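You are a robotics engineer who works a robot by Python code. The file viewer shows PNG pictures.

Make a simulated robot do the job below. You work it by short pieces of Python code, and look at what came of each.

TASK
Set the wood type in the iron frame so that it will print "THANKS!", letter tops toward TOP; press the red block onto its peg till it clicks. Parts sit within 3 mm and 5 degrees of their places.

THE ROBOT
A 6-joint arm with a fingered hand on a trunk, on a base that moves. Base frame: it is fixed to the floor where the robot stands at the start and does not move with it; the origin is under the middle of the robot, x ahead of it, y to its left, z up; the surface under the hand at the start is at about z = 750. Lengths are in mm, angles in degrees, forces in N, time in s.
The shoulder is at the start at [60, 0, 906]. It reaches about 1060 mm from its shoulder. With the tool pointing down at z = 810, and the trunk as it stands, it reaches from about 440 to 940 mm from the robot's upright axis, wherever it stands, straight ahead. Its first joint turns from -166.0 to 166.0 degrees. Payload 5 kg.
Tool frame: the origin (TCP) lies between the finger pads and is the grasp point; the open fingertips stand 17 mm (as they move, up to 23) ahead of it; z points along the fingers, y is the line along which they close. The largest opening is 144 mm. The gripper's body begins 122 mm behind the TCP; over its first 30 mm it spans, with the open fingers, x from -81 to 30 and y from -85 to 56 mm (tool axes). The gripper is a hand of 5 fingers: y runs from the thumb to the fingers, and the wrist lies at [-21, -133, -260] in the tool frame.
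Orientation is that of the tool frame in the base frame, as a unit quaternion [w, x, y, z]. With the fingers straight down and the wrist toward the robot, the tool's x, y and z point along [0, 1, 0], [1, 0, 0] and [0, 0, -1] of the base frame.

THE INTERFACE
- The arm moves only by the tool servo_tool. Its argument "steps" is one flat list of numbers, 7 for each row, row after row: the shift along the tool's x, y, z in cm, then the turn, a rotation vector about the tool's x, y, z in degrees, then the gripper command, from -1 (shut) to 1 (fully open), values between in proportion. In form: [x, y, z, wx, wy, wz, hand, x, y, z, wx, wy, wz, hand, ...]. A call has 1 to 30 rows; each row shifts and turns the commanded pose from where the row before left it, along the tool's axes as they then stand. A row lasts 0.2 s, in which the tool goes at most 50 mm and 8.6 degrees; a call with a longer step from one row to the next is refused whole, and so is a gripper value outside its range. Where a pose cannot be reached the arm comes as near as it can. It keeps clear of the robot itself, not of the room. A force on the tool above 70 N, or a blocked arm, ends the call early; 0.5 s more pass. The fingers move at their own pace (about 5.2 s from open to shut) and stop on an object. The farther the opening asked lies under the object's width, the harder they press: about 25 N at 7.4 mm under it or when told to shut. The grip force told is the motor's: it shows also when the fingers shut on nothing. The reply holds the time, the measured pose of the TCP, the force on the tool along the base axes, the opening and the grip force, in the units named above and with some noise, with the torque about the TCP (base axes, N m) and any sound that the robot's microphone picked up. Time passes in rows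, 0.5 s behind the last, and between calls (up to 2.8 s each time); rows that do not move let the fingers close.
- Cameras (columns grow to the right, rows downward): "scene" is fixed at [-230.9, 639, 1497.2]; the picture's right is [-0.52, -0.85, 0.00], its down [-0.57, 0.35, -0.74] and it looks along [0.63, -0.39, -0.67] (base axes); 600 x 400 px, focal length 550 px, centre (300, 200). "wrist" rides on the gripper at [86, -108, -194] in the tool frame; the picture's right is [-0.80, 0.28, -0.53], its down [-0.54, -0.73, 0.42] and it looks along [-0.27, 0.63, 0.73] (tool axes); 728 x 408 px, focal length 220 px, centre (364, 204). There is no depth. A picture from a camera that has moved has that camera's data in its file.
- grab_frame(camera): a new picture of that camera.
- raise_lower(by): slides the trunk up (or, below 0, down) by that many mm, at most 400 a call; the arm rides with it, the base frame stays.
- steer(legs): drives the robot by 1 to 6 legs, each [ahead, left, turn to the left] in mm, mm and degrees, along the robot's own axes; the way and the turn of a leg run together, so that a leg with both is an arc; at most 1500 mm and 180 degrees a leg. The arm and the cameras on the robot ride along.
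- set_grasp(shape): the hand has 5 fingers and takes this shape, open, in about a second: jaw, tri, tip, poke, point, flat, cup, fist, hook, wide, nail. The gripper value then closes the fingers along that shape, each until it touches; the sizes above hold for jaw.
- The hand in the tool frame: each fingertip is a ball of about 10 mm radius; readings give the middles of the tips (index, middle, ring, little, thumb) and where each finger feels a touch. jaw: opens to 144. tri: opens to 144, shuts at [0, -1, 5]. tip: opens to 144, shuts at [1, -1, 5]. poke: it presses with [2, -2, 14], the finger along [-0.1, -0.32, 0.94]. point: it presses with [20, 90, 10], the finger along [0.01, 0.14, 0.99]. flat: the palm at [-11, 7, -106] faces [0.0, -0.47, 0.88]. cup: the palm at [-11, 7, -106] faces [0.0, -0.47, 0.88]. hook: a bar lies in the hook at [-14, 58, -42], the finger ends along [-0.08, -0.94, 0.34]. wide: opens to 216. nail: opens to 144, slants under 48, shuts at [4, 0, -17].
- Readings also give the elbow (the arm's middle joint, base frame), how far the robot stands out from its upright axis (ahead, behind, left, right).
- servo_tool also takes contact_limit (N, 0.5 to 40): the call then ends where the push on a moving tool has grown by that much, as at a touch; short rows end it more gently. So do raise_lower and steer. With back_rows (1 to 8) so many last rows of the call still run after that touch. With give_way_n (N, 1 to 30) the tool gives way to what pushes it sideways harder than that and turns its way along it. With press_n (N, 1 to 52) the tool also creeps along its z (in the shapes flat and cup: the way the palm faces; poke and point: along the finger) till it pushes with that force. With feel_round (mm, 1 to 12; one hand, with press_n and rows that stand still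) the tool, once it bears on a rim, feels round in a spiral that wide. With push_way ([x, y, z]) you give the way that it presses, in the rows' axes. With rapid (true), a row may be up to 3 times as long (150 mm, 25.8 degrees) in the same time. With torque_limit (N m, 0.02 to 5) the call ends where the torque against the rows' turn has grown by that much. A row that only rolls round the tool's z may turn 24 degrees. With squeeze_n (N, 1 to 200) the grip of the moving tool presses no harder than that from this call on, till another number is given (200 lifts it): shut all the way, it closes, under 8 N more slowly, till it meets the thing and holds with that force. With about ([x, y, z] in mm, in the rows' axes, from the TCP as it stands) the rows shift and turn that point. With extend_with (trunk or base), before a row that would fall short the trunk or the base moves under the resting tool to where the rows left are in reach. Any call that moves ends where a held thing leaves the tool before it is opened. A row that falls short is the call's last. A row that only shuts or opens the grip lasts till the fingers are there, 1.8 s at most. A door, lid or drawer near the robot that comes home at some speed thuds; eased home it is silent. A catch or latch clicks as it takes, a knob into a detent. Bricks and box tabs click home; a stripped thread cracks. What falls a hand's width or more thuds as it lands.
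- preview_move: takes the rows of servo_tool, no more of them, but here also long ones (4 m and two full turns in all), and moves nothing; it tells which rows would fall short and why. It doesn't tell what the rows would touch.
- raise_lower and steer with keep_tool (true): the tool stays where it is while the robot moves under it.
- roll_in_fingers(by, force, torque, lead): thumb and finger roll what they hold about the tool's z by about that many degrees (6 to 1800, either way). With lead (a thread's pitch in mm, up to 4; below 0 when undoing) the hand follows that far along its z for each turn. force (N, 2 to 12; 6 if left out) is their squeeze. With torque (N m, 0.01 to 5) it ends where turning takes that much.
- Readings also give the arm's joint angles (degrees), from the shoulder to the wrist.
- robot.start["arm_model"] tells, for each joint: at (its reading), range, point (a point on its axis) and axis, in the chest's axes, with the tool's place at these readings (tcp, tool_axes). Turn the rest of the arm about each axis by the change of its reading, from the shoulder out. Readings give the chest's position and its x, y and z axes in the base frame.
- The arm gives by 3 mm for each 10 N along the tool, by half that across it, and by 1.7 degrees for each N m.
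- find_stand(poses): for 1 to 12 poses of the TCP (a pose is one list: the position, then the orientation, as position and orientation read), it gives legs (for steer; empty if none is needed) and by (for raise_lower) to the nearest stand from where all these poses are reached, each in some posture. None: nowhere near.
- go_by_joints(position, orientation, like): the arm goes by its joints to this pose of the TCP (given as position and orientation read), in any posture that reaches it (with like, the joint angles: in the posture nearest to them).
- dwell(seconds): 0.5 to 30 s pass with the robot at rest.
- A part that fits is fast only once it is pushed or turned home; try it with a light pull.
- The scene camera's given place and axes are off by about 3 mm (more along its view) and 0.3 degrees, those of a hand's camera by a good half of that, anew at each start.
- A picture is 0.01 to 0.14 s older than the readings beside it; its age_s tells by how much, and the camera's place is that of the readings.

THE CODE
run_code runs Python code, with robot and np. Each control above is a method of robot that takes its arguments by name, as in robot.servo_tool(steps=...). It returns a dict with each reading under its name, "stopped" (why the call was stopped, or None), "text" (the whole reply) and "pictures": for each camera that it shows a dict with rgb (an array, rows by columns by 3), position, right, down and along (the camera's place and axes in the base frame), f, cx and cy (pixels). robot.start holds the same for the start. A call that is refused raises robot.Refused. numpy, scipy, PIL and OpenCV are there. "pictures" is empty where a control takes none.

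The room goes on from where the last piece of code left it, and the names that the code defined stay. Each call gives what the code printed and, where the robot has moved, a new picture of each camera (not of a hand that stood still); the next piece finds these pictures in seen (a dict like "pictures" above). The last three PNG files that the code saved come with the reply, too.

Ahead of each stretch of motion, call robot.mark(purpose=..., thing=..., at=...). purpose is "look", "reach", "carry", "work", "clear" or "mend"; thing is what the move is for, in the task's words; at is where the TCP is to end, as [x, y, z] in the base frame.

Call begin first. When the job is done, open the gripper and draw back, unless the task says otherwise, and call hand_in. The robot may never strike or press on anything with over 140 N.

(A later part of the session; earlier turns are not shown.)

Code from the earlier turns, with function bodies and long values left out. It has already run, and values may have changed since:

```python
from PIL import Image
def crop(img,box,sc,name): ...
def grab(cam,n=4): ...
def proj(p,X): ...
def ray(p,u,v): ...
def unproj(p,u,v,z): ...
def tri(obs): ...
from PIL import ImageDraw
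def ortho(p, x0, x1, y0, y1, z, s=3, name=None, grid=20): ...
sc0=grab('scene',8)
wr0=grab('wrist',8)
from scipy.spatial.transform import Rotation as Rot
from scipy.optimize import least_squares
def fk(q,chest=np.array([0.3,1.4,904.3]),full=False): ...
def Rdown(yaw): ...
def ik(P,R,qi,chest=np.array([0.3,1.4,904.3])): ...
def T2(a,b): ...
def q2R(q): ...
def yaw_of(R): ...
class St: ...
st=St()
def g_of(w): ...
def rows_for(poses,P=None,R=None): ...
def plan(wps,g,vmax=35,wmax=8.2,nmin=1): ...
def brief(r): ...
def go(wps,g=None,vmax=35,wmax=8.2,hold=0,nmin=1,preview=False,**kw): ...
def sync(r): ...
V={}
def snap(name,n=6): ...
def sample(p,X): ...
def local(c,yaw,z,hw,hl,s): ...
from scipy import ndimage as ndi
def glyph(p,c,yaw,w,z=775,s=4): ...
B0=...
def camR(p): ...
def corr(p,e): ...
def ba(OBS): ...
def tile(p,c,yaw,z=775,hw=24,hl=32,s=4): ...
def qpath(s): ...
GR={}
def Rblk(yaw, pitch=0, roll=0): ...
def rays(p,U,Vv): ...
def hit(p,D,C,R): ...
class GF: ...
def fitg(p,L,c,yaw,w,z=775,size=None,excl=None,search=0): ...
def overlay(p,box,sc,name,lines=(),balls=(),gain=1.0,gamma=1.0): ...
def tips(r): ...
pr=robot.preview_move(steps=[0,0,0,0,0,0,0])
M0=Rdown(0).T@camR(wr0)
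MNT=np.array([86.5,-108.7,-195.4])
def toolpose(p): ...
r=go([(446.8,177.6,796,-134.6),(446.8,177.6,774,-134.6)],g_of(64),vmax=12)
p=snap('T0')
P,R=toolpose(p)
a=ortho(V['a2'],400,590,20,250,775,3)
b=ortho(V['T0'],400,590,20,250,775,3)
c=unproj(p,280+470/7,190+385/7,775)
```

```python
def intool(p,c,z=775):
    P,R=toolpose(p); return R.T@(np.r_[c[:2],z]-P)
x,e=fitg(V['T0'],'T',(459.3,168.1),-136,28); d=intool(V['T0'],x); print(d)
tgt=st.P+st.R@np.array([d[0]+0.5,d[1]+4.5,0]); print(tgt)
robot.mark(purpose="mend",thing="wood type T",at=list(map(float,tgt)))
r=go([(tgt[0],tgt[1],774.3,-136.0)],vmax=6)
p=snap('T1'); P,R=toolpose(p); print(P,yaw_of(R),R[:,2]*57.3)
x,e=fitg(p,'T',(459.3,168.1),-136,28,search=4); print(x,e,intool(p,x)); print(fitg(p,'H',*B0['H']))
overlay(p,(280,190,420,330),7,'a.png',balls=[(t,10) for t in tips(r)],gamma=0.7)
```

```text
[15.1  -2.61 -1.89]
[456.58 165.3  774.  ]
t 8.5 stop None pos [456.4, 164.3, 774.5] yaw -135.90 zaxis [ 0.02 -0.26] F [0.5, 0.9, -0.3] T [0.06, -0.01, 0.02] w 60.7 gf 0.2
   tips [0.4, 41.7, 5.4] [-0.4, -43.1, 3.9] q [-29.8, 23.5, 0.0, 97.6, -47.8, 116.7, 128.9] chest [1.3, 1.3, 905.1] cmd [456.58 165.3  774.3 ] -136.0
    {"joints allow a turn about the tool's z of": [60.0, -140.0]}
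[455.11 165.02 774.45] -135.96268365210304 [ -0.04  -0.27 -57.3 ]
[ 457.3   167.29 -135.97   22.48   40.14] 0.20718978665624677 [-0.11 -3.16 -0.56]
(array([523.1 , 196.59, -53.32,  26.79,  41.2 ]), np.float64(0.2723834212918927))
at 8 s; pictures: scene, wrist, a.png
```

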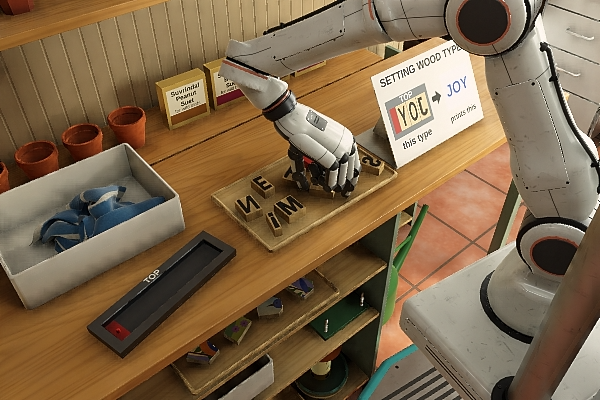

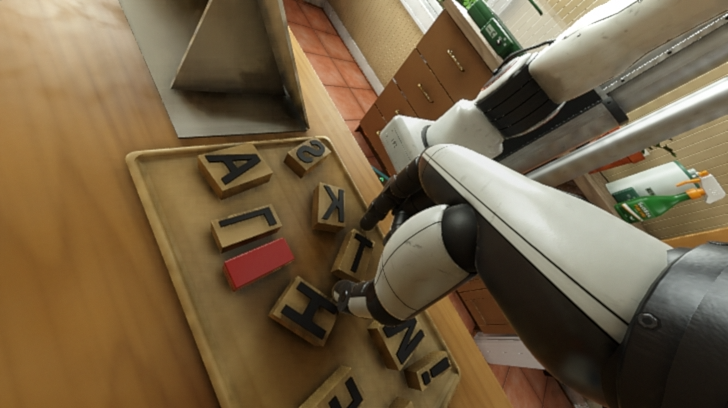

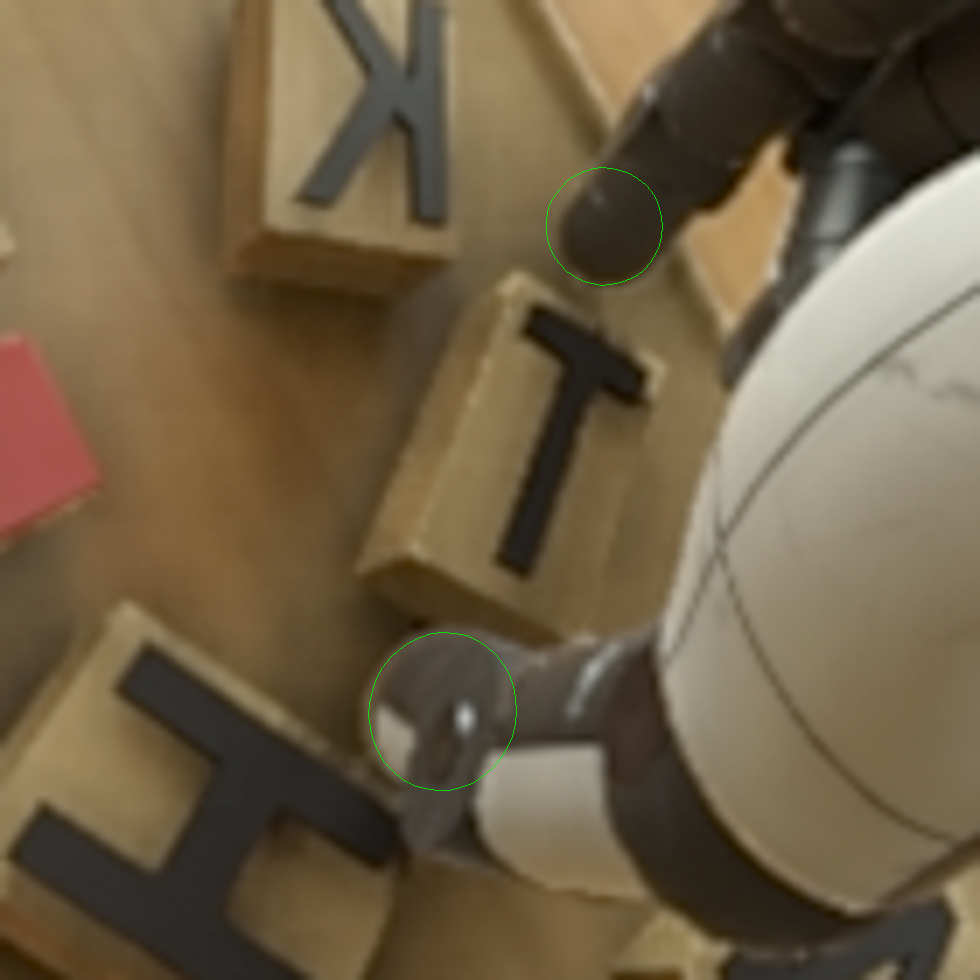

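```python
V['start']['cmd']=(np.array([537.8,41.7,972.8]),0.)
def ccam(p,e=None):
    P,yaw=p['cmd'];R=Rdown(yaw);q=dict(p);q['position']=P+R@MNT;q['right'],q['down'],q['along']=(R@M0).T
    return q if e is None else corr(q,e)
vis={'start':'HANKS!LE','a1':'HANKSLE','a2':'HAKSL!','T0':'HAKSL!','T1':'AKSL!'}
PX={}
for v in vis:
    for L in vis[v]:
        x,e=fitg(V[v],L,*B0[L]); PX[v,L]=proj(V[v],np.r_[x[:2],775])
for L in 'AKS!':
    for v in vis:
        if (v,L) in PX: print(L,v,unproj(V[v],*PX[v,L],775)[:2],unproj(ccam(V[v]),*PX[v,L],775)[:2])
def ba2(PX,usecmd):
    Ls=sorted({o[1] for o in PX})
    def f(x):
        res=[]
        cams={v:corr(ccam(V[v]) if usecmd else V[v],x) for v in {o[0] for o in PX}}
        for L in Ls:
            P=np.array([unproj(cams[v],*uv,x[6])[:2] for (v,l),uv in PX.items() if l==L]); res+=list(((P-P.mean(0))/0.3).ravel())
        return np.r_[res,x[:3]/1.7,x[3:6]/0.17]
    s=least_squares(f,np.r_[np.zeros(6),775]); print(s.x,'sd',np.sqrt(np.diag(np.linalg.inv(s.jac.T@s.jac))),'rms',0.3*np.sqrt(np.mean(s.fun[:-6]**2)))
    return s.x
ba2(PX,0);E=ba2(PX,1)
```

```text
A start [547.4   52.56] [548.02  52.05]
A a1 [547.51  51.29] [547.64  53.81]
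A a2 [548.59  53.67] [549.77  55.03]
A T0 [548.45  52.71] [548.61  52.87]
A T1 [546.77  52.01] [548.32  52.63]
K start [466.35 106.47] [466.97 105.96]
K a1 [466.58 105.14] [466.85 107.46]
K a2 [467.37 108.01] [468.47 109.11]
K T0 [467.47 107.56] [467.2  107.94]
K T1 [465.38 106.81] [467.09 107.23]
S start [468.37  37.79] [468.99  37.29]
S a1 [468.54  36.56] [468.88  39.05]
S a2 [469.73  39.15] [471.15  40.5 ]
S T0 [469.39  38.46] [469.34  38.61]
S T1 [467.44  37.65] [469.31  38.44]
! start [422.85 300.44] [423.47 299.94]
! a2 [423.16 302.12] [423.32 303.17]
! T0 [423.52 301.92] [422.51 303.09]
! T1 [421.46 301.66] [422.62 302.26]
[ -0.31  -2.48   2.04  -0.52   0.06   0.37 777.24] sd [0.96 0.81 1.26 0.07 0.06 0.09 1.78] rms 0.503741576808606
[ -1.28   0.19  -1.04   0.42   0.32   0.29 779.5 ] sd [0.96 0.8  1.27 0.07 0.06 0.09 1.77] rms 0.4024288760086581
at 8 s; pictures: none, as the robot has not moved
```

```python
def grip(g,n=1,**kw):
    r=robot.servo_tool(steps=[0,0,0,0,0,0,float(g)]*n,**kw); st.g=g; st.last=r; brief(r); return r
robot.mark(purpose="reach",thing="wood type T",at=list(map(float,st.P)))
r=grip(-1,squeeze_n=9)
p=snap('T2'); x,e=fitg(p,'T',(457.3,167.3),-136,28,search=4); print(x,e,intool(p,x))
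overlay(p,(280,190,420,330),7,'a.png',gamma=0.7)
```

```text
t 10.0 stop None pos [455.7, 164.2, 773.8] yaw -135.90 zaxis [ 0.08 -0.41] F [-0.2, -0.4, -0.3] T [0.01, 0.03, 0.02] w 42.6 gf 9.2
   tips [-0.6, 29.8, 5.5] [-0.6, -34.7, 3.7] q [-29.8, 23.6, 0.0, 97.7, -47.7, 116.6, 129.0] chest [1.3, 1.3, 905.1] cmd [456.58 165.3  774.3 ] -136.0
    {'mean force': [0.02, 0.05, -0.11], 'touch': [[-0.1, 23.2, 6.3], None, None, None, [-0.1, -24.9, 4.4]], "joints allow a turn about the tool's z of": [60.0, -140.0]}
[ 455.75  166.14 -135.8    22.79   40.53] 0.21073435107427746 [-0.02 -1.19 -2.65]
at 10 s; pictures: scene, wrist, a.png
```

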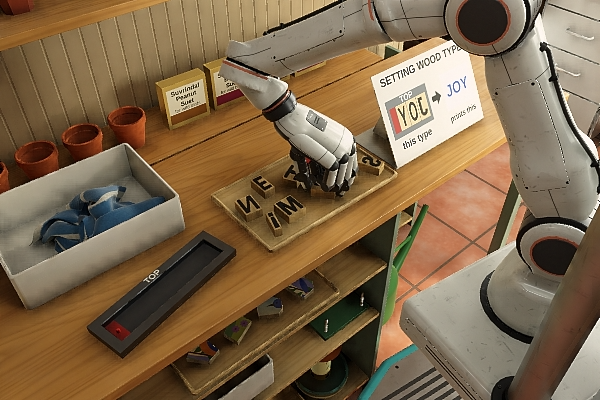

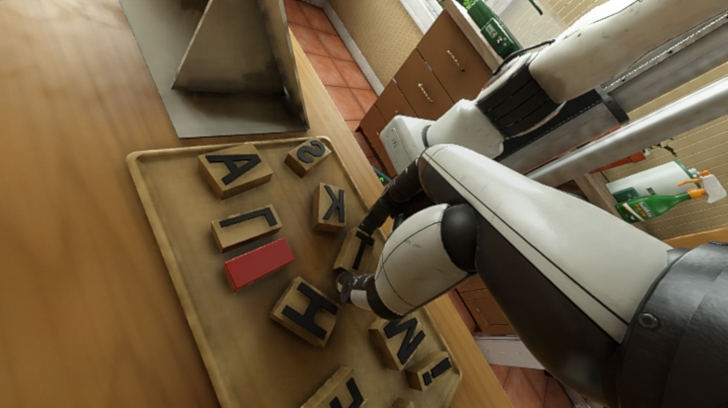

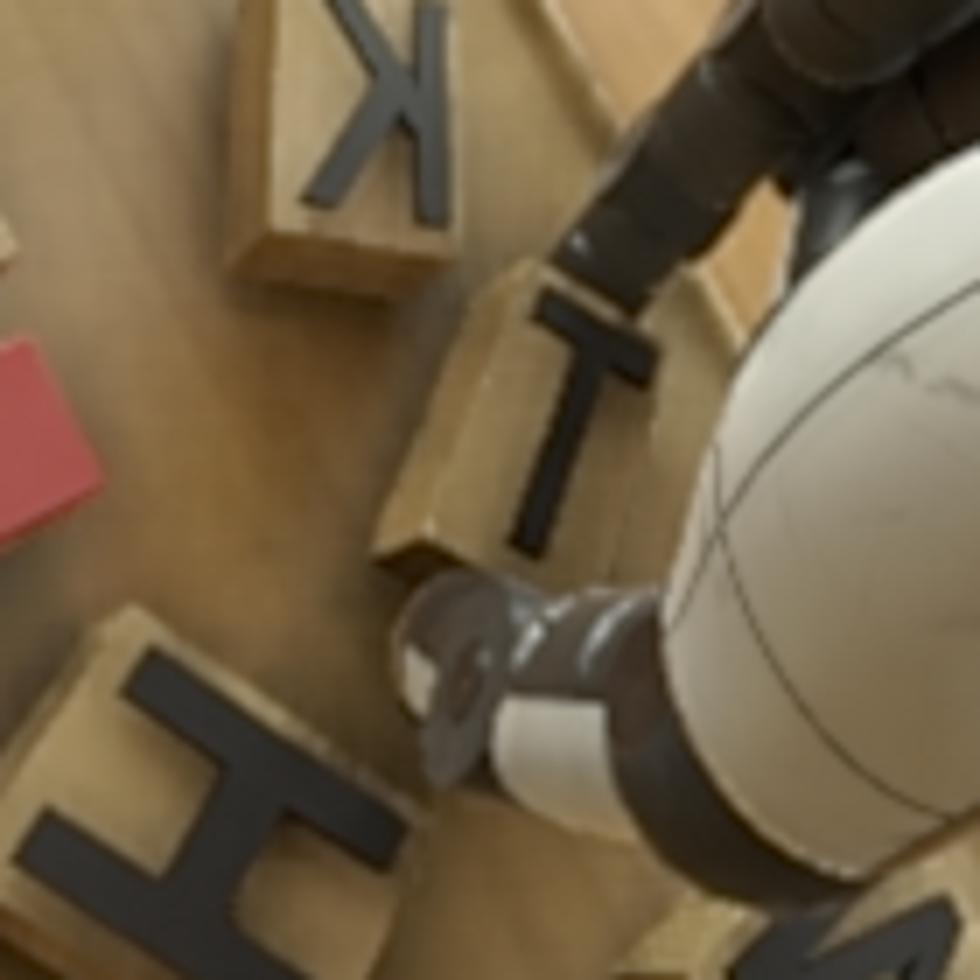

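```python
wps=[(456.5,165.5,800,-136),(440,290,835,-60),(427,439,806,22.3)]
go(wps,preview=True)
robot.mark(purpose="carry",thing="wood type T",at=[430,432,780])
r=go(wps,vmax=20)
p=snap('T3'); P,R=toolpose(p); print(P,yaw_of(R),R[:,2]*57.3)
overlay(p,(0,150,440,408),3,'a.png',gamma=0.6)
ortho(p,300,500,370,680,764,4,'b.png')
```

```text
21 every row is in reach
fingertips at the last pose, as now bent (base frame): [[454.0, 450.0, 801.0], [425.0, 425.0, 882.0], [430.0, 402.0, 892.0], [436.0, 387.0, 901.0], [394.0, 426.0, 803.0]]
t 14.6 stop None pos [424.9, 437.9, 807.2] yaw 22.27 zaxis [ 0.03 -0.57] F [0.0, -0.2, -0.2] T [-0.03, 0.0, 0.03] w 42.4 gf 9.1
   tips [-0.6, 29.8, 5.5] [-0.4, -34.5, 3.4] q [-55.9, 6.1, 0.0, 116.0, -48.9, 37.5, 52.8] chest [0.9, 1.8, 905.1] cmd [427. 439. 806.] 22.3
    {'touch': [[0.1, 23.3, 5.6], None, None, None, [-1.2, -25.5, 4.0]], "joints allow a turn about the tool's z of": [200.0, -10.0]}
[425.16 437.36 806.88] 22.279626352986426 [  0.08  -0.56 -57.3 ]
at 15 s; pictures: scene, wrist, a.png, b.png
```

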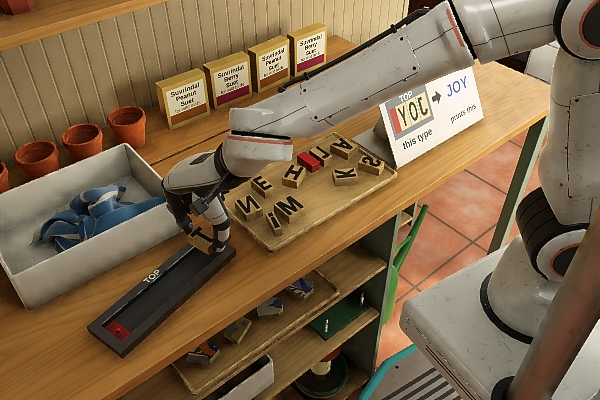

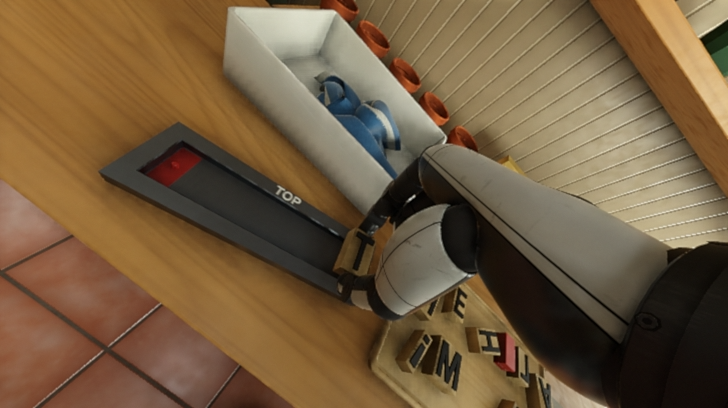

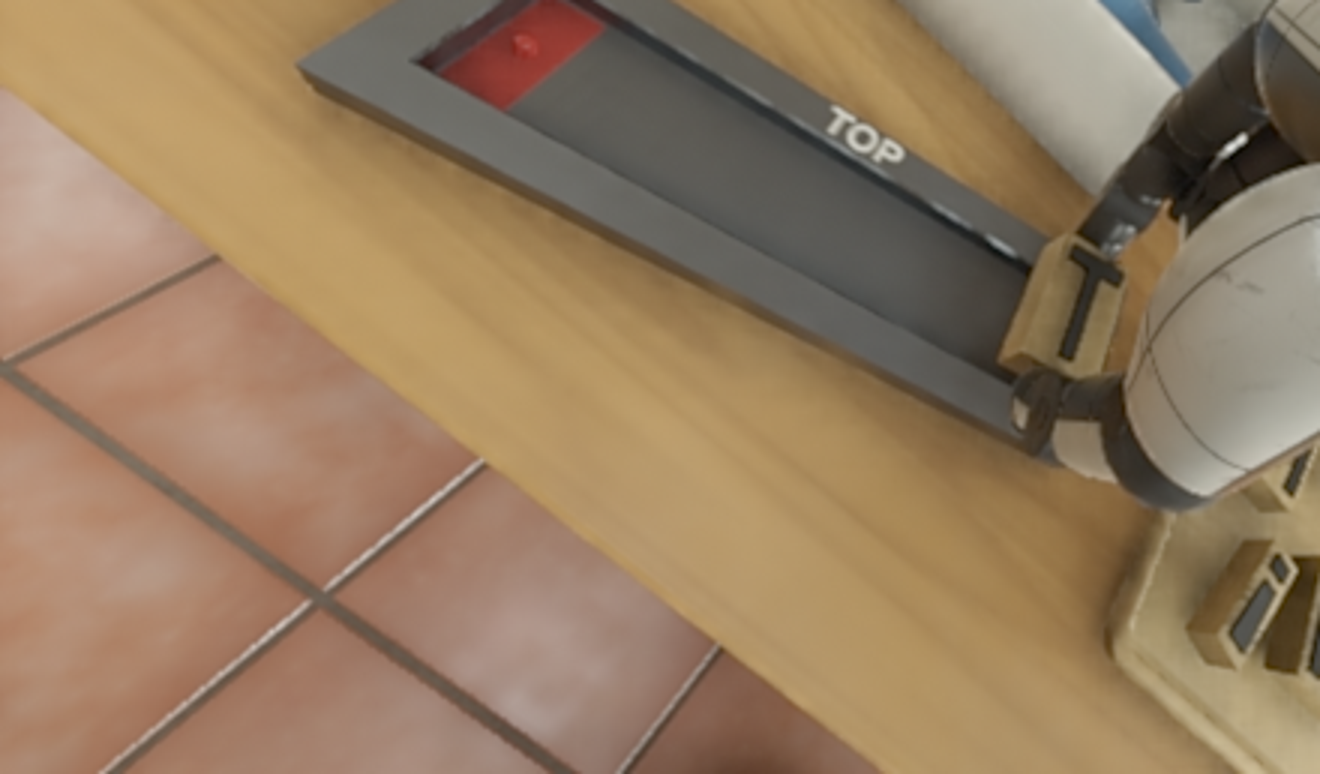

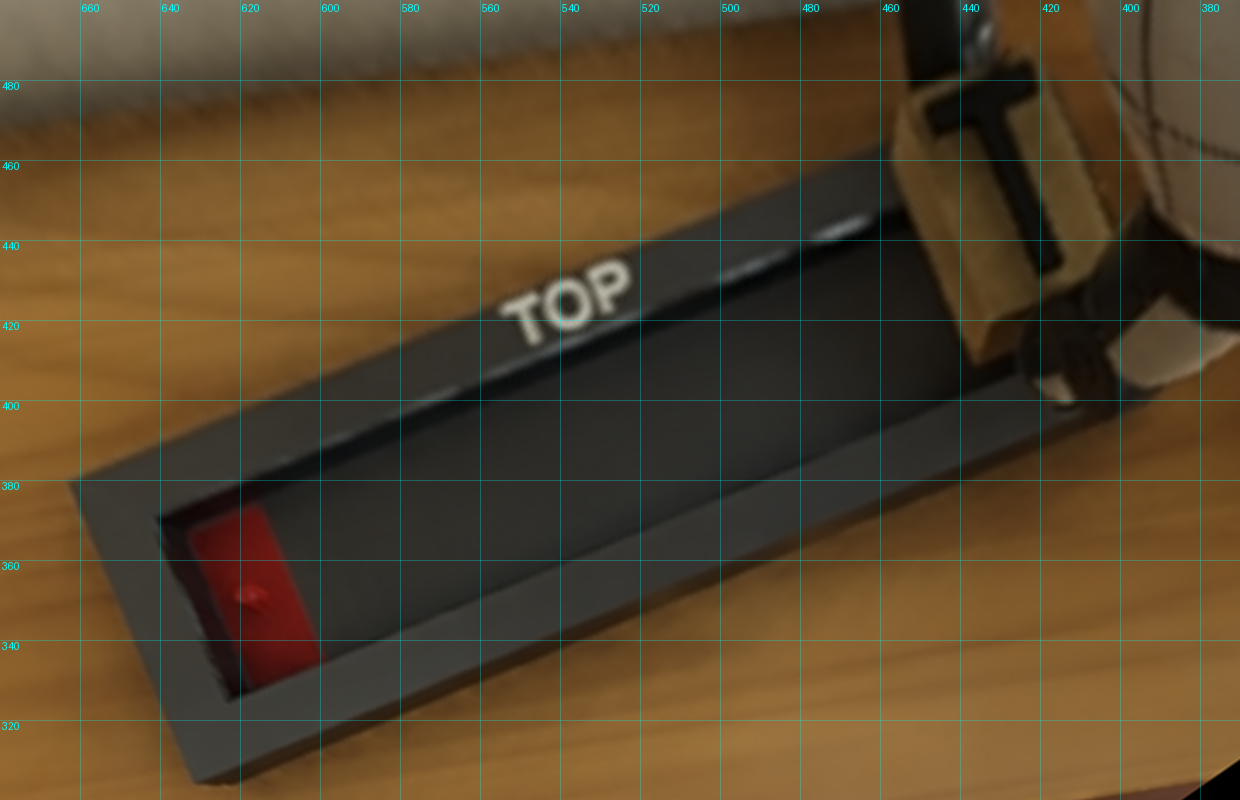

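```python
def ftile(p,c,yaw,z,hw=145,hl=50,s=5,gamma=0.6,grid=True):
    X,A,B=local(c,yaw,z,hw,hl,s); t=255*(np.clip(sample(p,X),0,255)/255)**gamma
    im=Image.fromarray(t.astype(np.uint8))
    if grid:
        d=ImageDraw.Draw(im,'RGBA')
        for b in range(-int(hw//10)*10,int(hw),10): d.line([((b+hw)*s,0),((b+hw)*s,8)],fill=(0,255,255,255)); d.text(((b+hw)*s+2,8),str(b),fill=(0,255,255,255))
        for a in range(-int(hl//10)*10,int(hl),10): d.line([(0,(hl-a)*s),(8,(hl-a)*s)],fill=(0,255,255,255)); d.text((10,(hl-a)*s-5),str(a),fill=(0,255,255,255))
    return np.array(im)
# scene camera correction from letter places
ref={L:np.mean([unproj(V[v],*PX[v,l],775) for (v,l) in PX if l==L],0) for L in 'HANKS!LE'}
spx={}
for L in ref:
    x,e=fitg(sc0,L,ref[L][:2]-[1.5,5.5],*B0[L][1:]); spx[L]=proj(sc0,np.r_[x[:2],775]); print(L,ref[L][:2]-x[:2],x[2],round(e,2))
Fc=(391,526.5);Fy=22.2
Image.fromarray(np.vstack([ftile(sc0,Fc,Fy,764),ftile(V['T3'],Fc,Fy,764)])).save('a.png')
def edge(p,c,yaw,z,axis,pos,rng,half=5,ch=None,sign=0,s=5):
    u=np.array([np.cos(np.radians(yaw)),np.sin(np.radians(yaw)),0]); rt=np.array([u[1],-u[0],0])
    n,t=(u,rt) if axis=='a' else (rt,u)
    a=pos+np.arange(-half,half,1/s); b=np.arange(rng[0],rng[1],0.5)
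    im=sample(p,np.r_[c[:2],z]+a[:,None,None]*n+b[None,:,None]*t).mean(1)
    f=im@(np.array([1,1,1])/3 if ch is None else np.array(ch)); g=ndi.gaussian_filter1d(f,1.5,order=1); g=abs(g) if sign==0 else sign*g
    i=int(np.argmax(g[2:-2]))+2; lo=i;hi=i
    while lo>0 and g[lo-1]>0.5*g[i]: lo-=1
    while hi<len(g)-1 and g[hi+1]>0.5*g[i]: hi+=1
    w=g[lo:hi+1]-0.5*g[i]; return float((a[lo:hi+1]*w).sum()/w.sum())
for nm,p in [('scene',sc0),('wrist',V['T3'])]:
    print(nm,'outer top',[round(edge(p,Fc,Fy,764,'a',41,(b,b+30)),2) for b in (-125,-90,-55,20,50)])
    print('outer left',edge(p,Fc,Fy,764,'b',-131,(-35,35)),'inner bottom',[round(edge(p,Fc,Fy,764,'a',-25,(b,b+30),sign=-1),2) for b in (-90,-55,-20,20,55)])
    print('outer bottom',[round(edge(p,Fc,Fy,764,'a',-41,(b,b+30),ch=[0,0,1],sign=1),2) for b in (-120,-90,-55,-20,20,55)])
print('scene outer right',edge(sc0,Fc,Fy,764,'b',133,(-35,35)),'inner right',edge(sc0,Fc,Fy,764,'b',120,(-20,20),sign=1))
```

```text
H [1.69 6.78] -51.76405996276427 0.23
A [1.93 6.42] -161.78083978963502 0.26
N [1.1  5.49] -0.15640288186235196 0.33
K [1.64 6.57] -112.25657777472728 0.28
S [1.67 6.5 ] -148.88754337263583 0.36
! [0.82 7.27] 171.1341213125348 0.24
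L [1.26 6.79] 9.127385489730086 0.23
E [1.32 5.31] -171.5726504850515 0.23
scene outer top [38.5, 38.49, 38.41, 38.27, 38.18]
outer left -133.02752408832117 inner bottom [-27.06, -27.08, -27.24, -27.11, -27.37]
outer bottom [-42.76, -42.81, -42.87, -42.98, -43.05, -43.17]
wrist outer top [41.1, 41.33, 41.54, 41.95, 42.21]
outer left -130.4741738080827 inner bottom [-25.26, -25.07, -24.89, -24.63, -24.11]
outer bottom [-40.8, -40.59, -40.33, -40.1, -39.8, -39.52]
scene outer right 136.27486281698006 inner right 119.80074424895088
at 15 s; pictures: a.png
```

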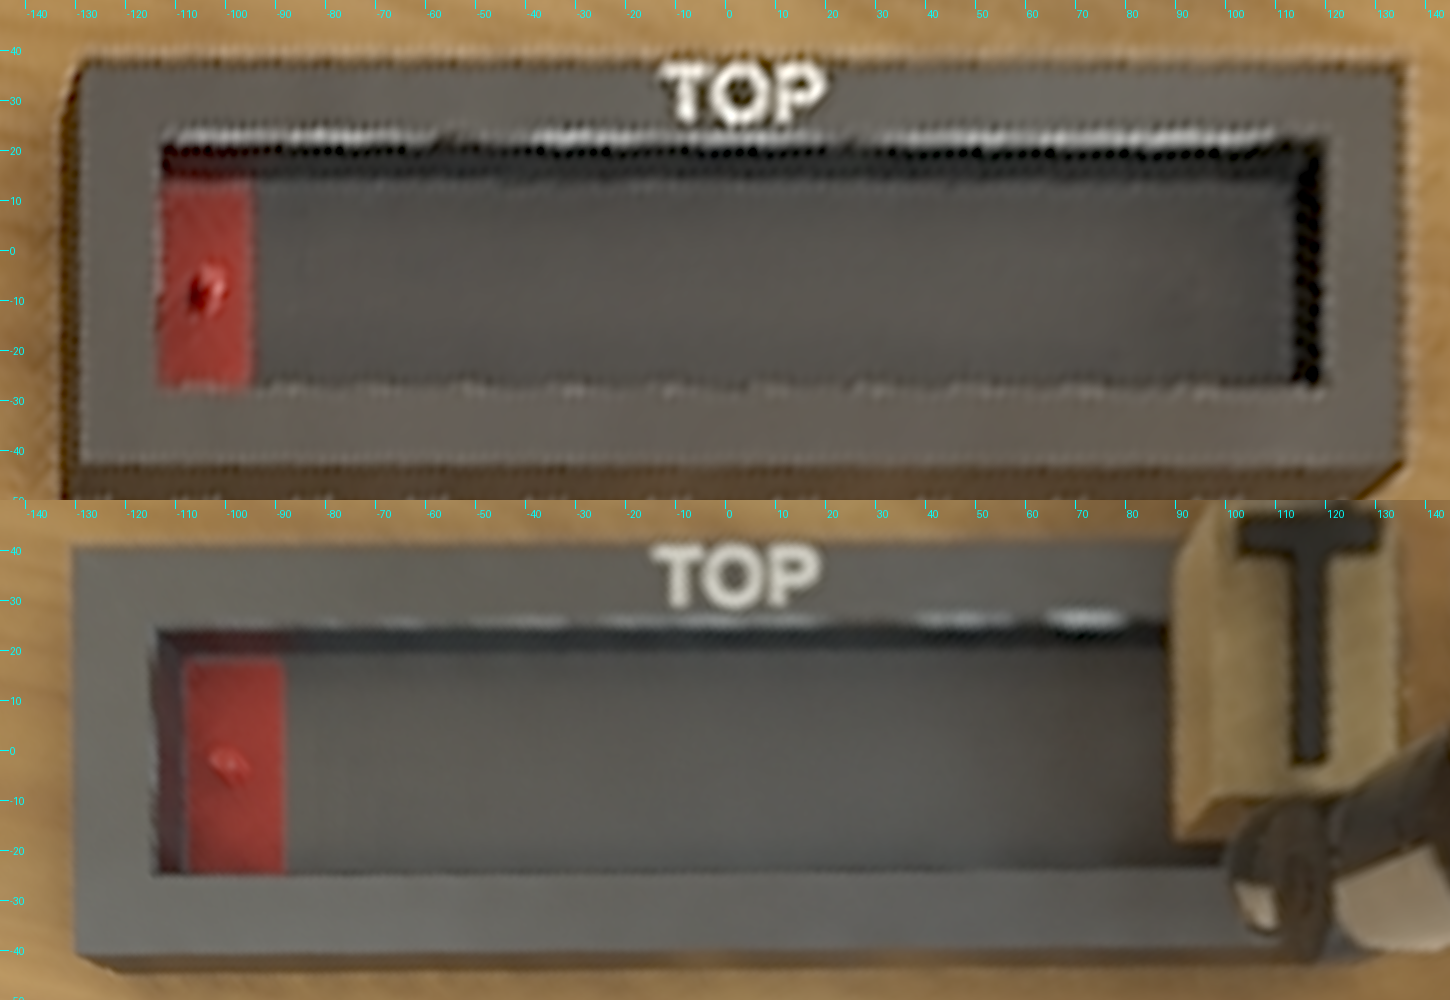

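```python
def hcam(p):
    # camera in a frame where the tool is at the origin, yaw 0, pointing down
    q=dict(p);R=Rdown(0);q['position']=R@MNT;q['right'],q['down'],q['along']=(R@M0).T;return q
def boxlines(C,R,w,l=48,h=20,top=-1.0,col=(0,255,0,255)):
    c=[[C+R@[a*w/2,b*l/2,z] for a,b in [(-1,-1),(1,-1),(1,1),(-1,1),(-1,-1)]] for z in (top,top-h)]
    return [(c[0],col),(c[1],(255,0,255,200))]+[([c[0][i],c[1][i]],col) for i in range(4)]
def fit6(p,L,x0,w,size,excl=None,prior=(5,5,1.0,5,5,10),alim=(-22.5,22.5)):
    x=np.array(x0,float)
    for it in range(2):
        g=GF(p,L,x[:3],Rblk(*x[3:]),w,excl,alim=alim); xx=x.copy()
        def f(d):
            y=xx+d-10; return np.r_[g.res(y[:3],Rblk(*y[3:]),*size)/0.4,(y-x0)/np.array(prior)]
        s=least_squares(f,np.full(6,10.),diff_step=3e-3); x=xx+s.x-10
    return x,0.4*np.sqrt(np.mean(s.fun**2))
ims=[]
for v in ['T2','T3']:
    h=hcam(V[v]); x,e=fitg(h,'T',(-1,0),0,28,z=1.2); print(v,x,e)
    if v=='T2': size=x[3:]; xi=np.r_[x[:2],1.2,x[2],0,0]
    y,e=fit6(h,'T',xi,28,size); print(y,e)
    ims.append(np.array(overlay(h,(320,210,395,300),9,None,lines=boxlines(y[:3],Rblk(*y[3:]),29),gamma=0.6)))
Image.fromarray(np.hstack(ims)).save('a.png')
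# block widths from the tray views
WD={'T':29,'H':33,'A':37,'N':35,'K':31,'S':27,'!':15}
ims=[]
for v,ls in [('start','THANKS!'),('T0','THA.KS!')]:
    row=[]
    for L in ls:
        vv=v
        if L=='.': L='N';vv='a1'
        x,e=fitg(V[vv],L,*(B0[L] if (vv,L)!=('T0','T') else ((459.3,168.1),-136,28)))
        row.append(ftile(V[vv],x[:2],x[2],774.2,hw=22,hl=30,s=5,gamma=0.7))
    ims.append(np.hstack(row))
Image.fromarray(np.vstack(ims)).save('b.png')
```

```text
T2 [-0.39 -0.67  0.23 22.98 40.69] 0.19774590726284477
[-0.81 -0.33  1.93 -0.01 -0.8   1.69] 0.1947521091520467
T3 [-0.42 -0.79  0.13 23.29 40.55] 0.2311259322125917
[-0.41 -0.83  1.12 -0.16 -0.12 -4.51] 0.20930806229466947
at 15 s; pictures: a.png, b.png
```

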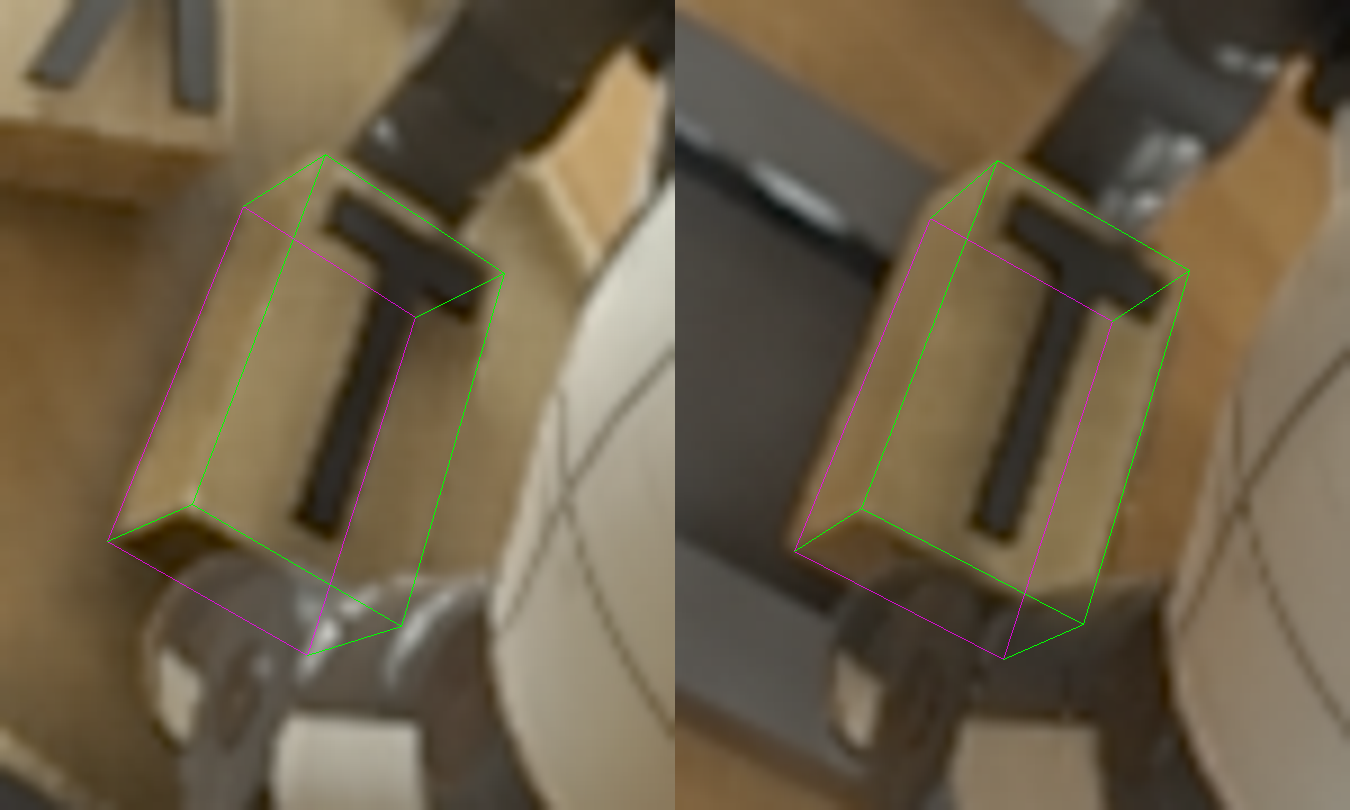

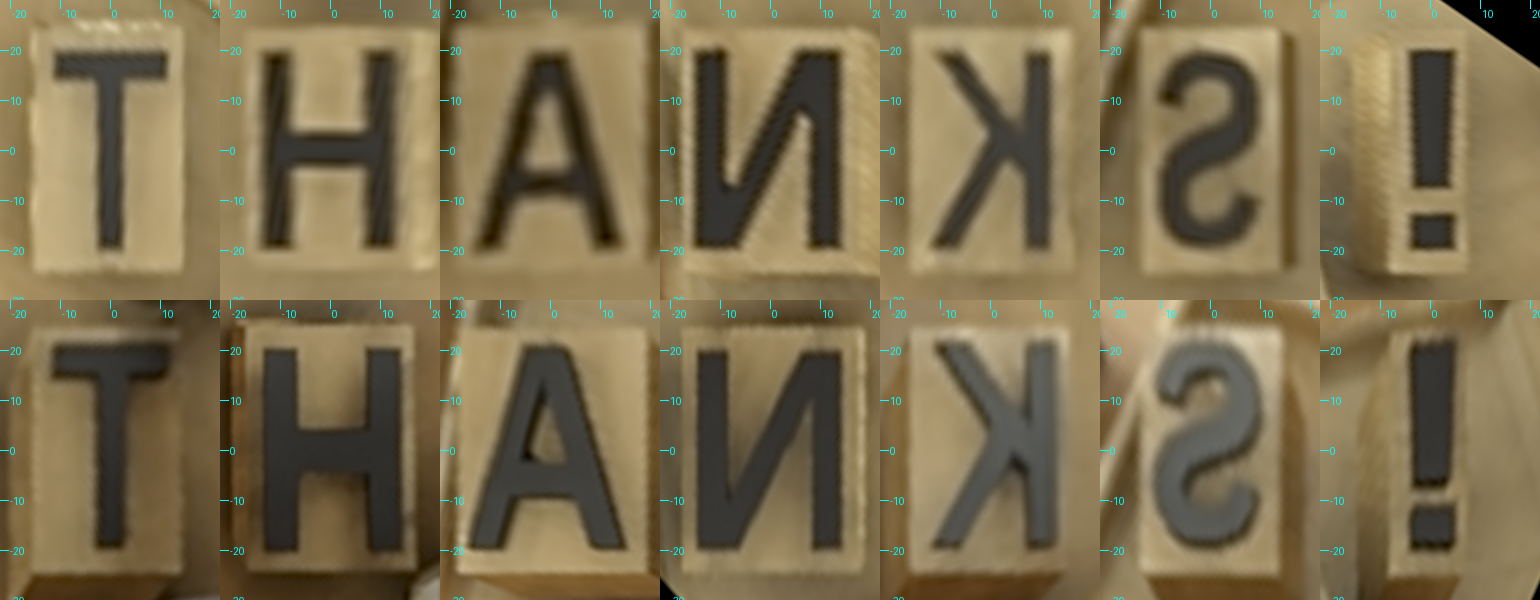

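```python
ZR=764.
def axes(yaw):
    u=np.array([np.cos(np.radians(yaw)),np.sin(np.radians(yaw)),0]); return u,np.array([u[1],-u[0],0])
def frame_pose(p,c=(391.7,526.8),yaw=22.5,z=None,bmax=75,verbose=True):
    z=ZR if z is None else z; c=np.array(c,float)
    for it in range(2):
        bs=[b for b in range(-125,bmax-9,10)]
        top=[(b+5,edge(p,c,yaw,z,'a',41,(b,b+10),ch=[1,0,-1],sign=1)) for b in bs if not -22<b+5<26]
        bot=[(b+5,edge(p,c,yaw,z,'a',-41,(b,b+10),ch=[0,0,1],sign=1)) for b in bs]
        A=np.array([[1,b,1] for b,_ in top]+[[1,b,-1] for b,_ in bot]);y=np.array([a for _,a in top+bot])
        s=least_squares(lambda k:A@k-y,[0,0,41],loss='soft_l1',f_scale=0.1);k=s.x
        left=edge(p,c,yaw,z,'b',-132.8,(-35,35),ch=[1,0,-1],sign=-1,half=6)
        u,rt=axes(yaw); c=c+(k[0]*u+(left+132.8)*rt)[:2]; yaw+=np.degrees(k[1])
    X,A_,B_=local(c+33*u[:2],yaw,z,22,7.3,4); t=sample(p,X)[...,2]; t=np.clip(t-np.percentile(t,20)-15,0,None); tb=(t*B_).sum()/t.sum(); ta=(t*A_).sum()/t.sum()
    if verbose: print('frame',c,'yaw %.2f width %.2f rms %.2f TOP b %.2f a %.2f'%(yaw,2*k[2],np.std(s.fun),tb,ta))
    return c,yaw
def aim(p,F,inh,b,a=0):
    # shift and turn that put the held block over frame place (a,b)
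    c,yaw=F;u,rt=axes(yaw);P,R=toolpose(p)
    blk=P+R@np.array([inh[1],inh[0],18]); tgt=np.r_[c,0]+a*u+b*rt
    d=(tgt-blk)[:2]; dy=(yaw-(yaw_of(R)+inh[2])+90)%180-90
    print('shift',d,'(a %.2f b %.2f) turn %.2f'%(d@u[:2],d@rt[:2],dy),'camz-tcp %.1f'%P[2]); return d,dy
F=frame_pose(V['T3']); d,dy=aim(V['T3'],F,(-0.5,-0.7,0.1),101.3)
robot.mark(purpose="carry",thing="wood type T",at=[float(st.P[0]+d[0]),float(st.P[1]+d[1]),779])
r=go([(*(st.P[:2]+d),792,st.yaw+dy),(*(st.P[:2]+d),787,st.yaw+dy)],vmax=7)
p=snap('T4'); x,e=fitg(hcam(p),'T',(-1,0),0,28,z=1.2); print(x,e)
F=frame_pose(p); d,dy=aim(p,F,x,101.3)
F2=frame_pose(ccam(p)); d,dy=aim(ccam(p),F2,x,101.3)
def framelines(F,z=None):
    z=ZR if z is None else z;c,yaw=F;u,rt=axes(yaw);C=np.r_[c,z]
    return [([C+a*ha*u+b*hb*rt for a,b in [(-1,-1),(1,-1),(1,1),(-1,1),(-1,-1)]],(0,255,255,160)) for ha,hb in [(24.9,116.8),(40.9,132.8)]]
overlay(p,(280,190,420,330),7,'a.png',lines=framelines(F),gamma=0.6)
s1=grab('scene',4); overlay(s1,(160,200,250,290),10,'b.png',gamma=0.6)
```

```text
frame [392.69 524.8 ] yaw 22.60 width 81.90 rms 0.07 TOP b 1.07 a 1.59
shift [ 6.63 -5.07] (a 4.17 b 7.23) turn 0.22 camz-tcp 806.9
t 15.9 stop None pos [432.7, 432.8, 785.7] yaw 22.68 zaxis [ 0.03 -0.16] F [-0.2, -0.2, 0.3] T [0.03, -0.03, 0.03] w 42.4 gf 8.8
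   tips [-0.6, 29.8, 5.5] [-0.4, -34.5, 3.4] q [-54.6, 7.4, 0.0, 117.6, -50.3, 33.3, 55.8] chest [-0.3, 2.2, 906.2] cmd [433.63 433.93 787.  ] 22.52
    {'touch': [[-0.4, 22.8, 6.0], None, None, None, [-0.9, -24.3, 3.7]], "joints allow a turn about the tool's z of": [200.0, -10.0]}
[-0.36 -0.83  0.23 23.1  40.44] 0.22718123760426503
frame [393.56 523.3 ] yaw 22.31 width 81.24 rms 0.04 TOP b -0.18 a 1.47
shift [-1.14 -2.36] (a -1.95 b 1.75) turn -0.75 camz-tcp 785.7
frame [394.72 526.59] yaw 21.86 width 82.00 rms 0.07 TOP b 1.40 a 1.70
shift [-1.18 -0.45] (a -1.27 b -0.02) turn -0.90 camz-tcp 787.0
at 16 s; pictures: scene, wrist, a.png, b.png
```

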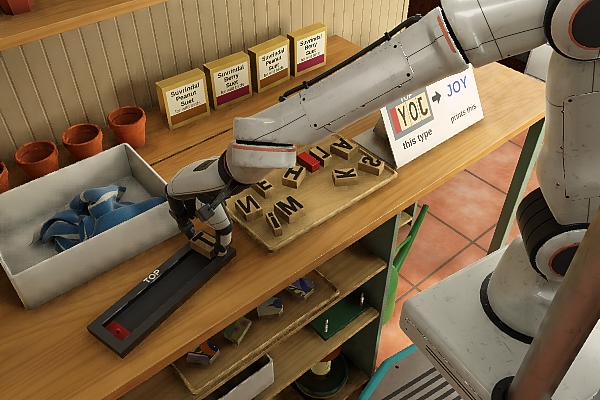

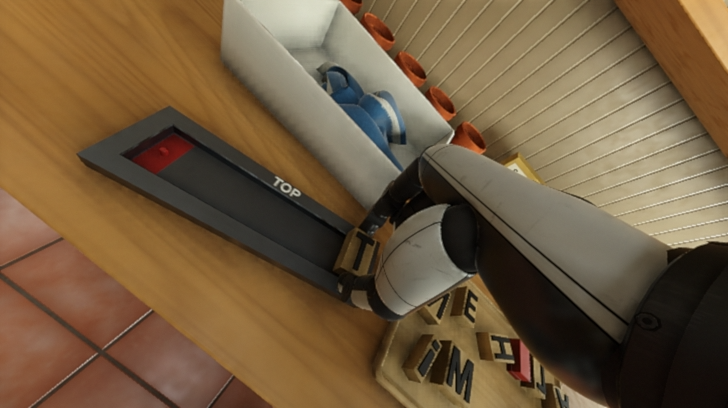

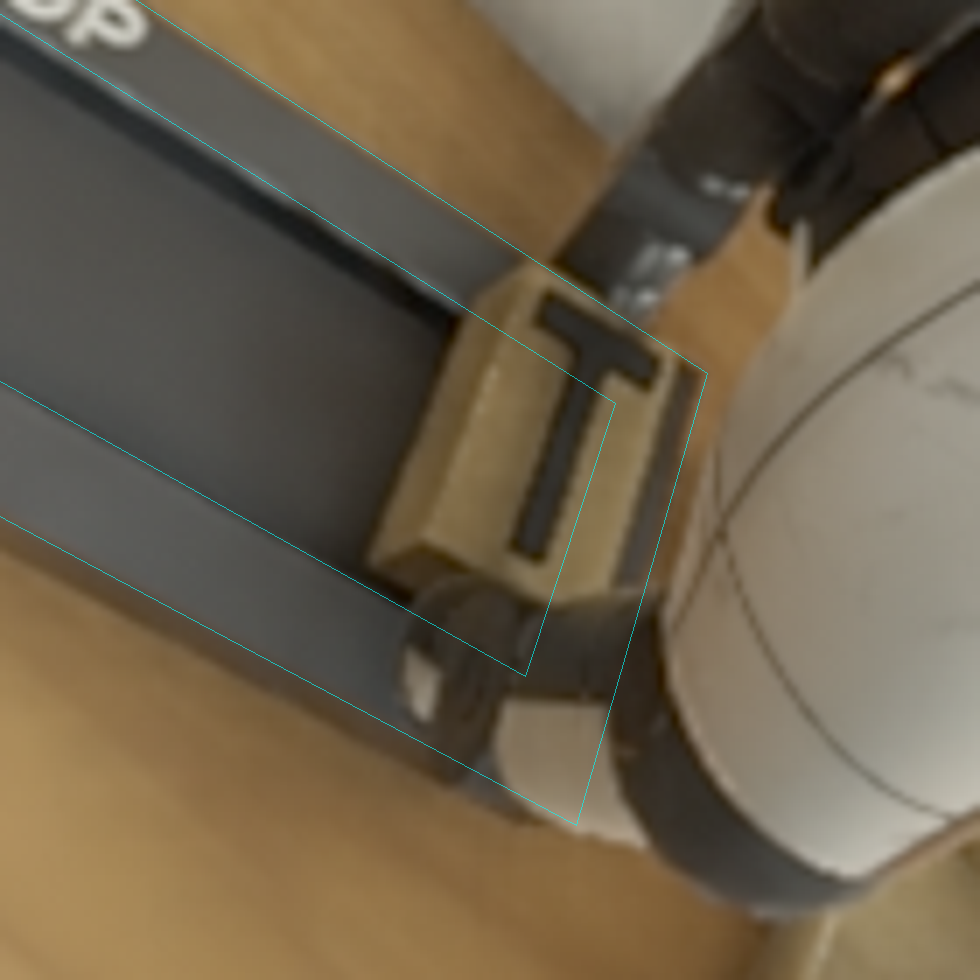

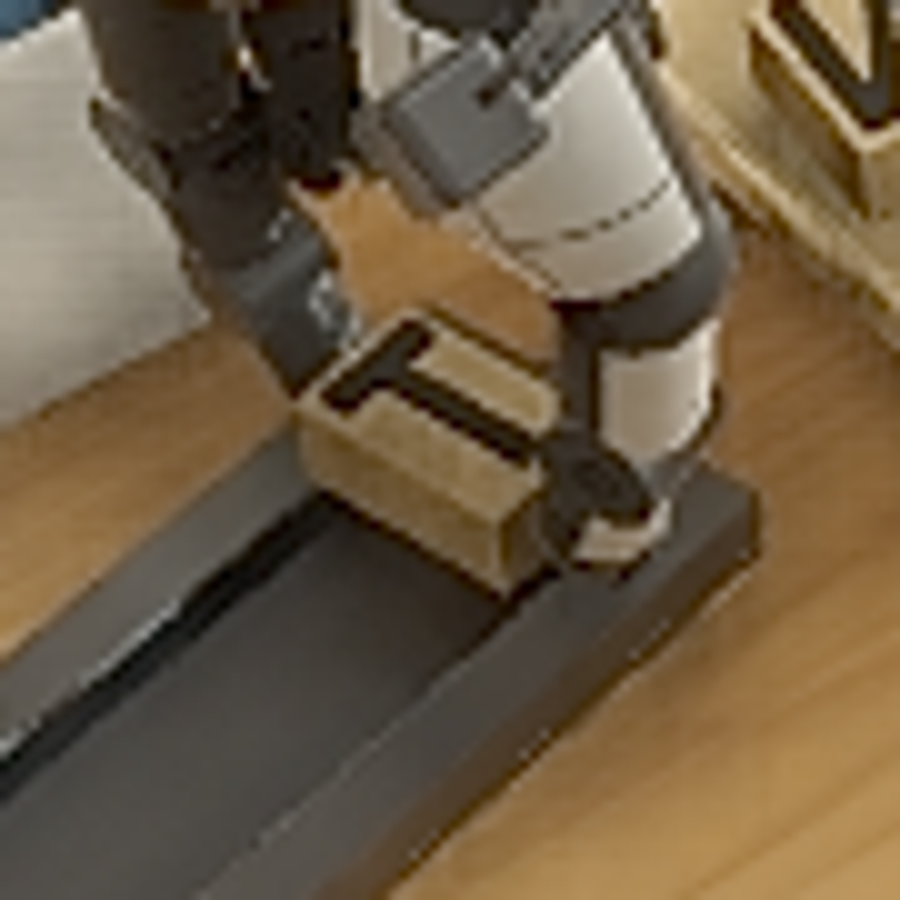

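```python
def frame_obs(p,btool,right=False):
    c,yaw=frame_pose(p,(393,525),22.3,bmax=int(min(130,btool-22)),verbose=False); u,rt=axes(yaw); C=np.r_[c,ZR]; O=[]
    for b in range(-125,int(min(130,btool-22))-9,10):
        if not -22<b+5<26: O.append(('t',proj(p,C+(b+5)*rt+u*edge(p,c,yaw,ZR,'a',41,(b,b+10),ch=[1,0,-1],sign=1,half=3))))
        O.append(('b',proj(p,C+(b+5)*rt+u*edge(p,c,yaw,ZR,'a',-41,(b,b+10),ch=[0,0,1],sign=1,half=3))))
    for a in range(-35,35,10): O.append(('l',proj(p,C+(a+5)*u+rt*edge(p,c,yaw,ZR,'b',-132.8,(a,a+10),ch=[1,0,-1],sign=-1,half=3))))
    if right:
        for a in range(*right,6): O.append(('r',proj(p,C+(a+3)*u+rt*edge(p,c,yaw,ZR,'b',132.8,(a,a+6),ch=[1,0,-1],sign=1,half=3.5))))
    if btool>50:
        X,A_,B_=local(c+34.5*u[:2],yaw,ZR,22,7.5,4); t=sample(p,X)[...,2]; t=np.clip(t-np.percentile(t,20)-15,0,None)
        O.append(('T',proj(p,(X*t[...,None]).sum((0,1))/t.sum())))
    return O
def posecam(p,x):
    # x: tool pose in the frame's own axes (a, -b, height over the rim, rotation vector in degrees)
    R=Rot.from_rotvec(np.radians(x[3:6])).as_matrix()@Rdown(0);q=dict(p);q['position']=x[:3]+R@MNT;q['right'],q['down'],q['along']=(R@M0).T;return q
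def fres(q,O,D):
    r=[]
    for k,uv in O:
        X=unproj(q,*uv,0);a,b=X[0],-X[1]
        r+={'t':[a-D[1]/2],'b':[a+D[1]/2],'l':[b+D[0]/2],'r':[b-D[0]/2],'T':[(b-D[2])*1.5,(a-D[3])*1.5]}[k]
    return np.array(r)/0.12
FC=np.array([393.3,524.8]);FY=22.3
def prior_pose(p):
    out=[];Rf=Rot.from_euler('z',FY,degrees=True).as_matrix()
    for q in (p,ccam(p)):
        P,R=toolpose(q);out.append(np.r_[Rf.T@(P-np.r_[FC,ZR]),np.degrees(Rot.from_matrix(Rf.T@R@Rdown(0).T).as_rotvec())])
    return np.array(out)
FO={'T3':frame_obs(V['T3'],95),'T4':frame_obs(V['T4'],101,(8,36))}
def joint(FO):
    vs=list(FO);pr=[prior_pose(V[v]).mean(0) for v in vs]
    def f(x):
        r=[(x[:1]-265.7)/0.8]
        for i,v in enumerate(vs):
            y=x[4+6*i:10+6*i];r+=[fres(posecam(V[v],y),FO[v],x[:4]),(y-pr[i])/[3,3,1.2,.25,.25,.5]]
        return np.concatenate(r)
    s=least_squares(f,np.r_[265.7,81.8,1,34.5,np.ravel(pr)],loss='soft_l1');sd=np.sqrt(np.diag(np.linalg.inv(s.jac.T@s.jac)))
    print('dims',s.x[:4],sd[:4],'rms',np.std(s.fun))
    for i,v in enumerate(vs): print(v,s.x[4+6*i:10+6*i],'sd',sd[4+6*i:10+6*i],'\n',prior_pose(V[v]))
    return s.x[:4],{v:s.x[4+6*i:10+6*i] for i,v in enumerate(vs)}
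DIM,PO=joint(FO)
q=posecam(V['T4'],PO['T4']); print(fres(q,FO['T4'],DIM))
print('T in frame',fitg(q,'T',PO['T4'][:2],0,28,z=PO['T4'][2]+1.2))
Image.fromarray(np.vstack([ftile(posecam(V[v],PO[v]),(0,0),0,0) for v in PO])).save('a.png')
for v in PO:
    q=posecam(V[v],PO[v]);X=np.array([[[a,-b,0] for b in np.arange(-85,-30,1.)] for a in np.arange(-30,30,0.5)]);t=sample(q,X).mean((1,2));print(np.c_[np.arange(-30,30,0.5),t][np.r_[4:18,96:118]].T)
```

```text
dims [265.68  81.67   0.41  34.62] [0.63 0.21 0.14 0.11] rms 0.5097851511072711
T3 [ -3.42 -92.41  42.34  -0.69   0.03  -0.37] sd [0.32 0.22 0.64 0.12 0.15 0.06] 
 [[ -3.7  -92.99  42.88  -0.55   0.14  -0.02]
 [ -1.38 -92.17  42.     0.    -0.    -0.  ]]
T4 [  1.87 -99.28  22.28  -0.22  -0.2    0.56] sd [0.27 0.18 0.54 0.09 0.14 0.05] 
 [[   1.96 -100.1    21.66   -0.31   -0.05    0.52]
 [   2.83  -99.37   23.     -0.      0.      0.22]]
[-0.3  -0.11 -0.02  0.07 -0.15 -0.01  0.01 -0.07  0.57  0.06  0.09  0.15  0.49 -0.    0.24 -0.21 -1.   -0.37  0.84  0.02  0.09 -0.31  0.16 -0.27  0.33 -0.04
 -0.11 -1.   -0.25 -0.45  0.07 -0.05  0.49  0.34 -0.11 -0.51  0.11  0.19 -0.02 -0.01  0.1   0.33  2.17  1.7  -0.29 -1.25 -1.01 -0.15  0.38]
T in frame (array([   1.53, -100.11,    0.72,   23.15,   40.52]), np.float64(0.2263933872461666))
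[[-28.   -27.5  -27.   -26.5  -26.   -25.5  -25.   -24.5  -24.   -23.5  -23.   -22.5  -22.   -21.5   18.    18.5   19.    19.5   20.    20.5   21.    21.5
   22.    22.5   23.    23.5   24.    24.5   25.    25.5   26.    26.5   27.    27.5   28.    28.5 ]
 [ 57.19  57.8   58.65  58.45  54.31  45.17  37.07  35.1   37.21  39.33  40.28  40.58  40.9   41.47  30.89  27.5   23.25  19.7   17.75  17.24  17.21  16.73
   16.02  16.8   21.07  29.51  40.46  50.61  56.65  57.64  55.38  52.39  50.22  49.23  49.06  49.17]]
[[-28.   -27.5  -27.   -26.5  -26.   -25.5  -25.   -24.5  -24.   -23.5  -23.   -22.5  -22.   -21.5   18.    18.5   19.    19.5   20.    20.5   21.    21.5
   22.    22.5   23.    23.5   24.    24.5   25.    25.5   26.    26.5   27.    27.5   28.    28.5 ]
 [ 56.94  57.33  58.07  58.    53.83  43.89  34.93  33.56  36.34  38.37  39.01  39.28  39.72  40.4   29.14  24.16  20.01  17.67  17.19  17.52  17.6   16.94
   16.04  16.82  21.58  31.36  43.94  55.17  61.34  61.39  57.71  53.48  50.55  49.29  49.19  49.44]]
at 16 s; pictures: a.png
```

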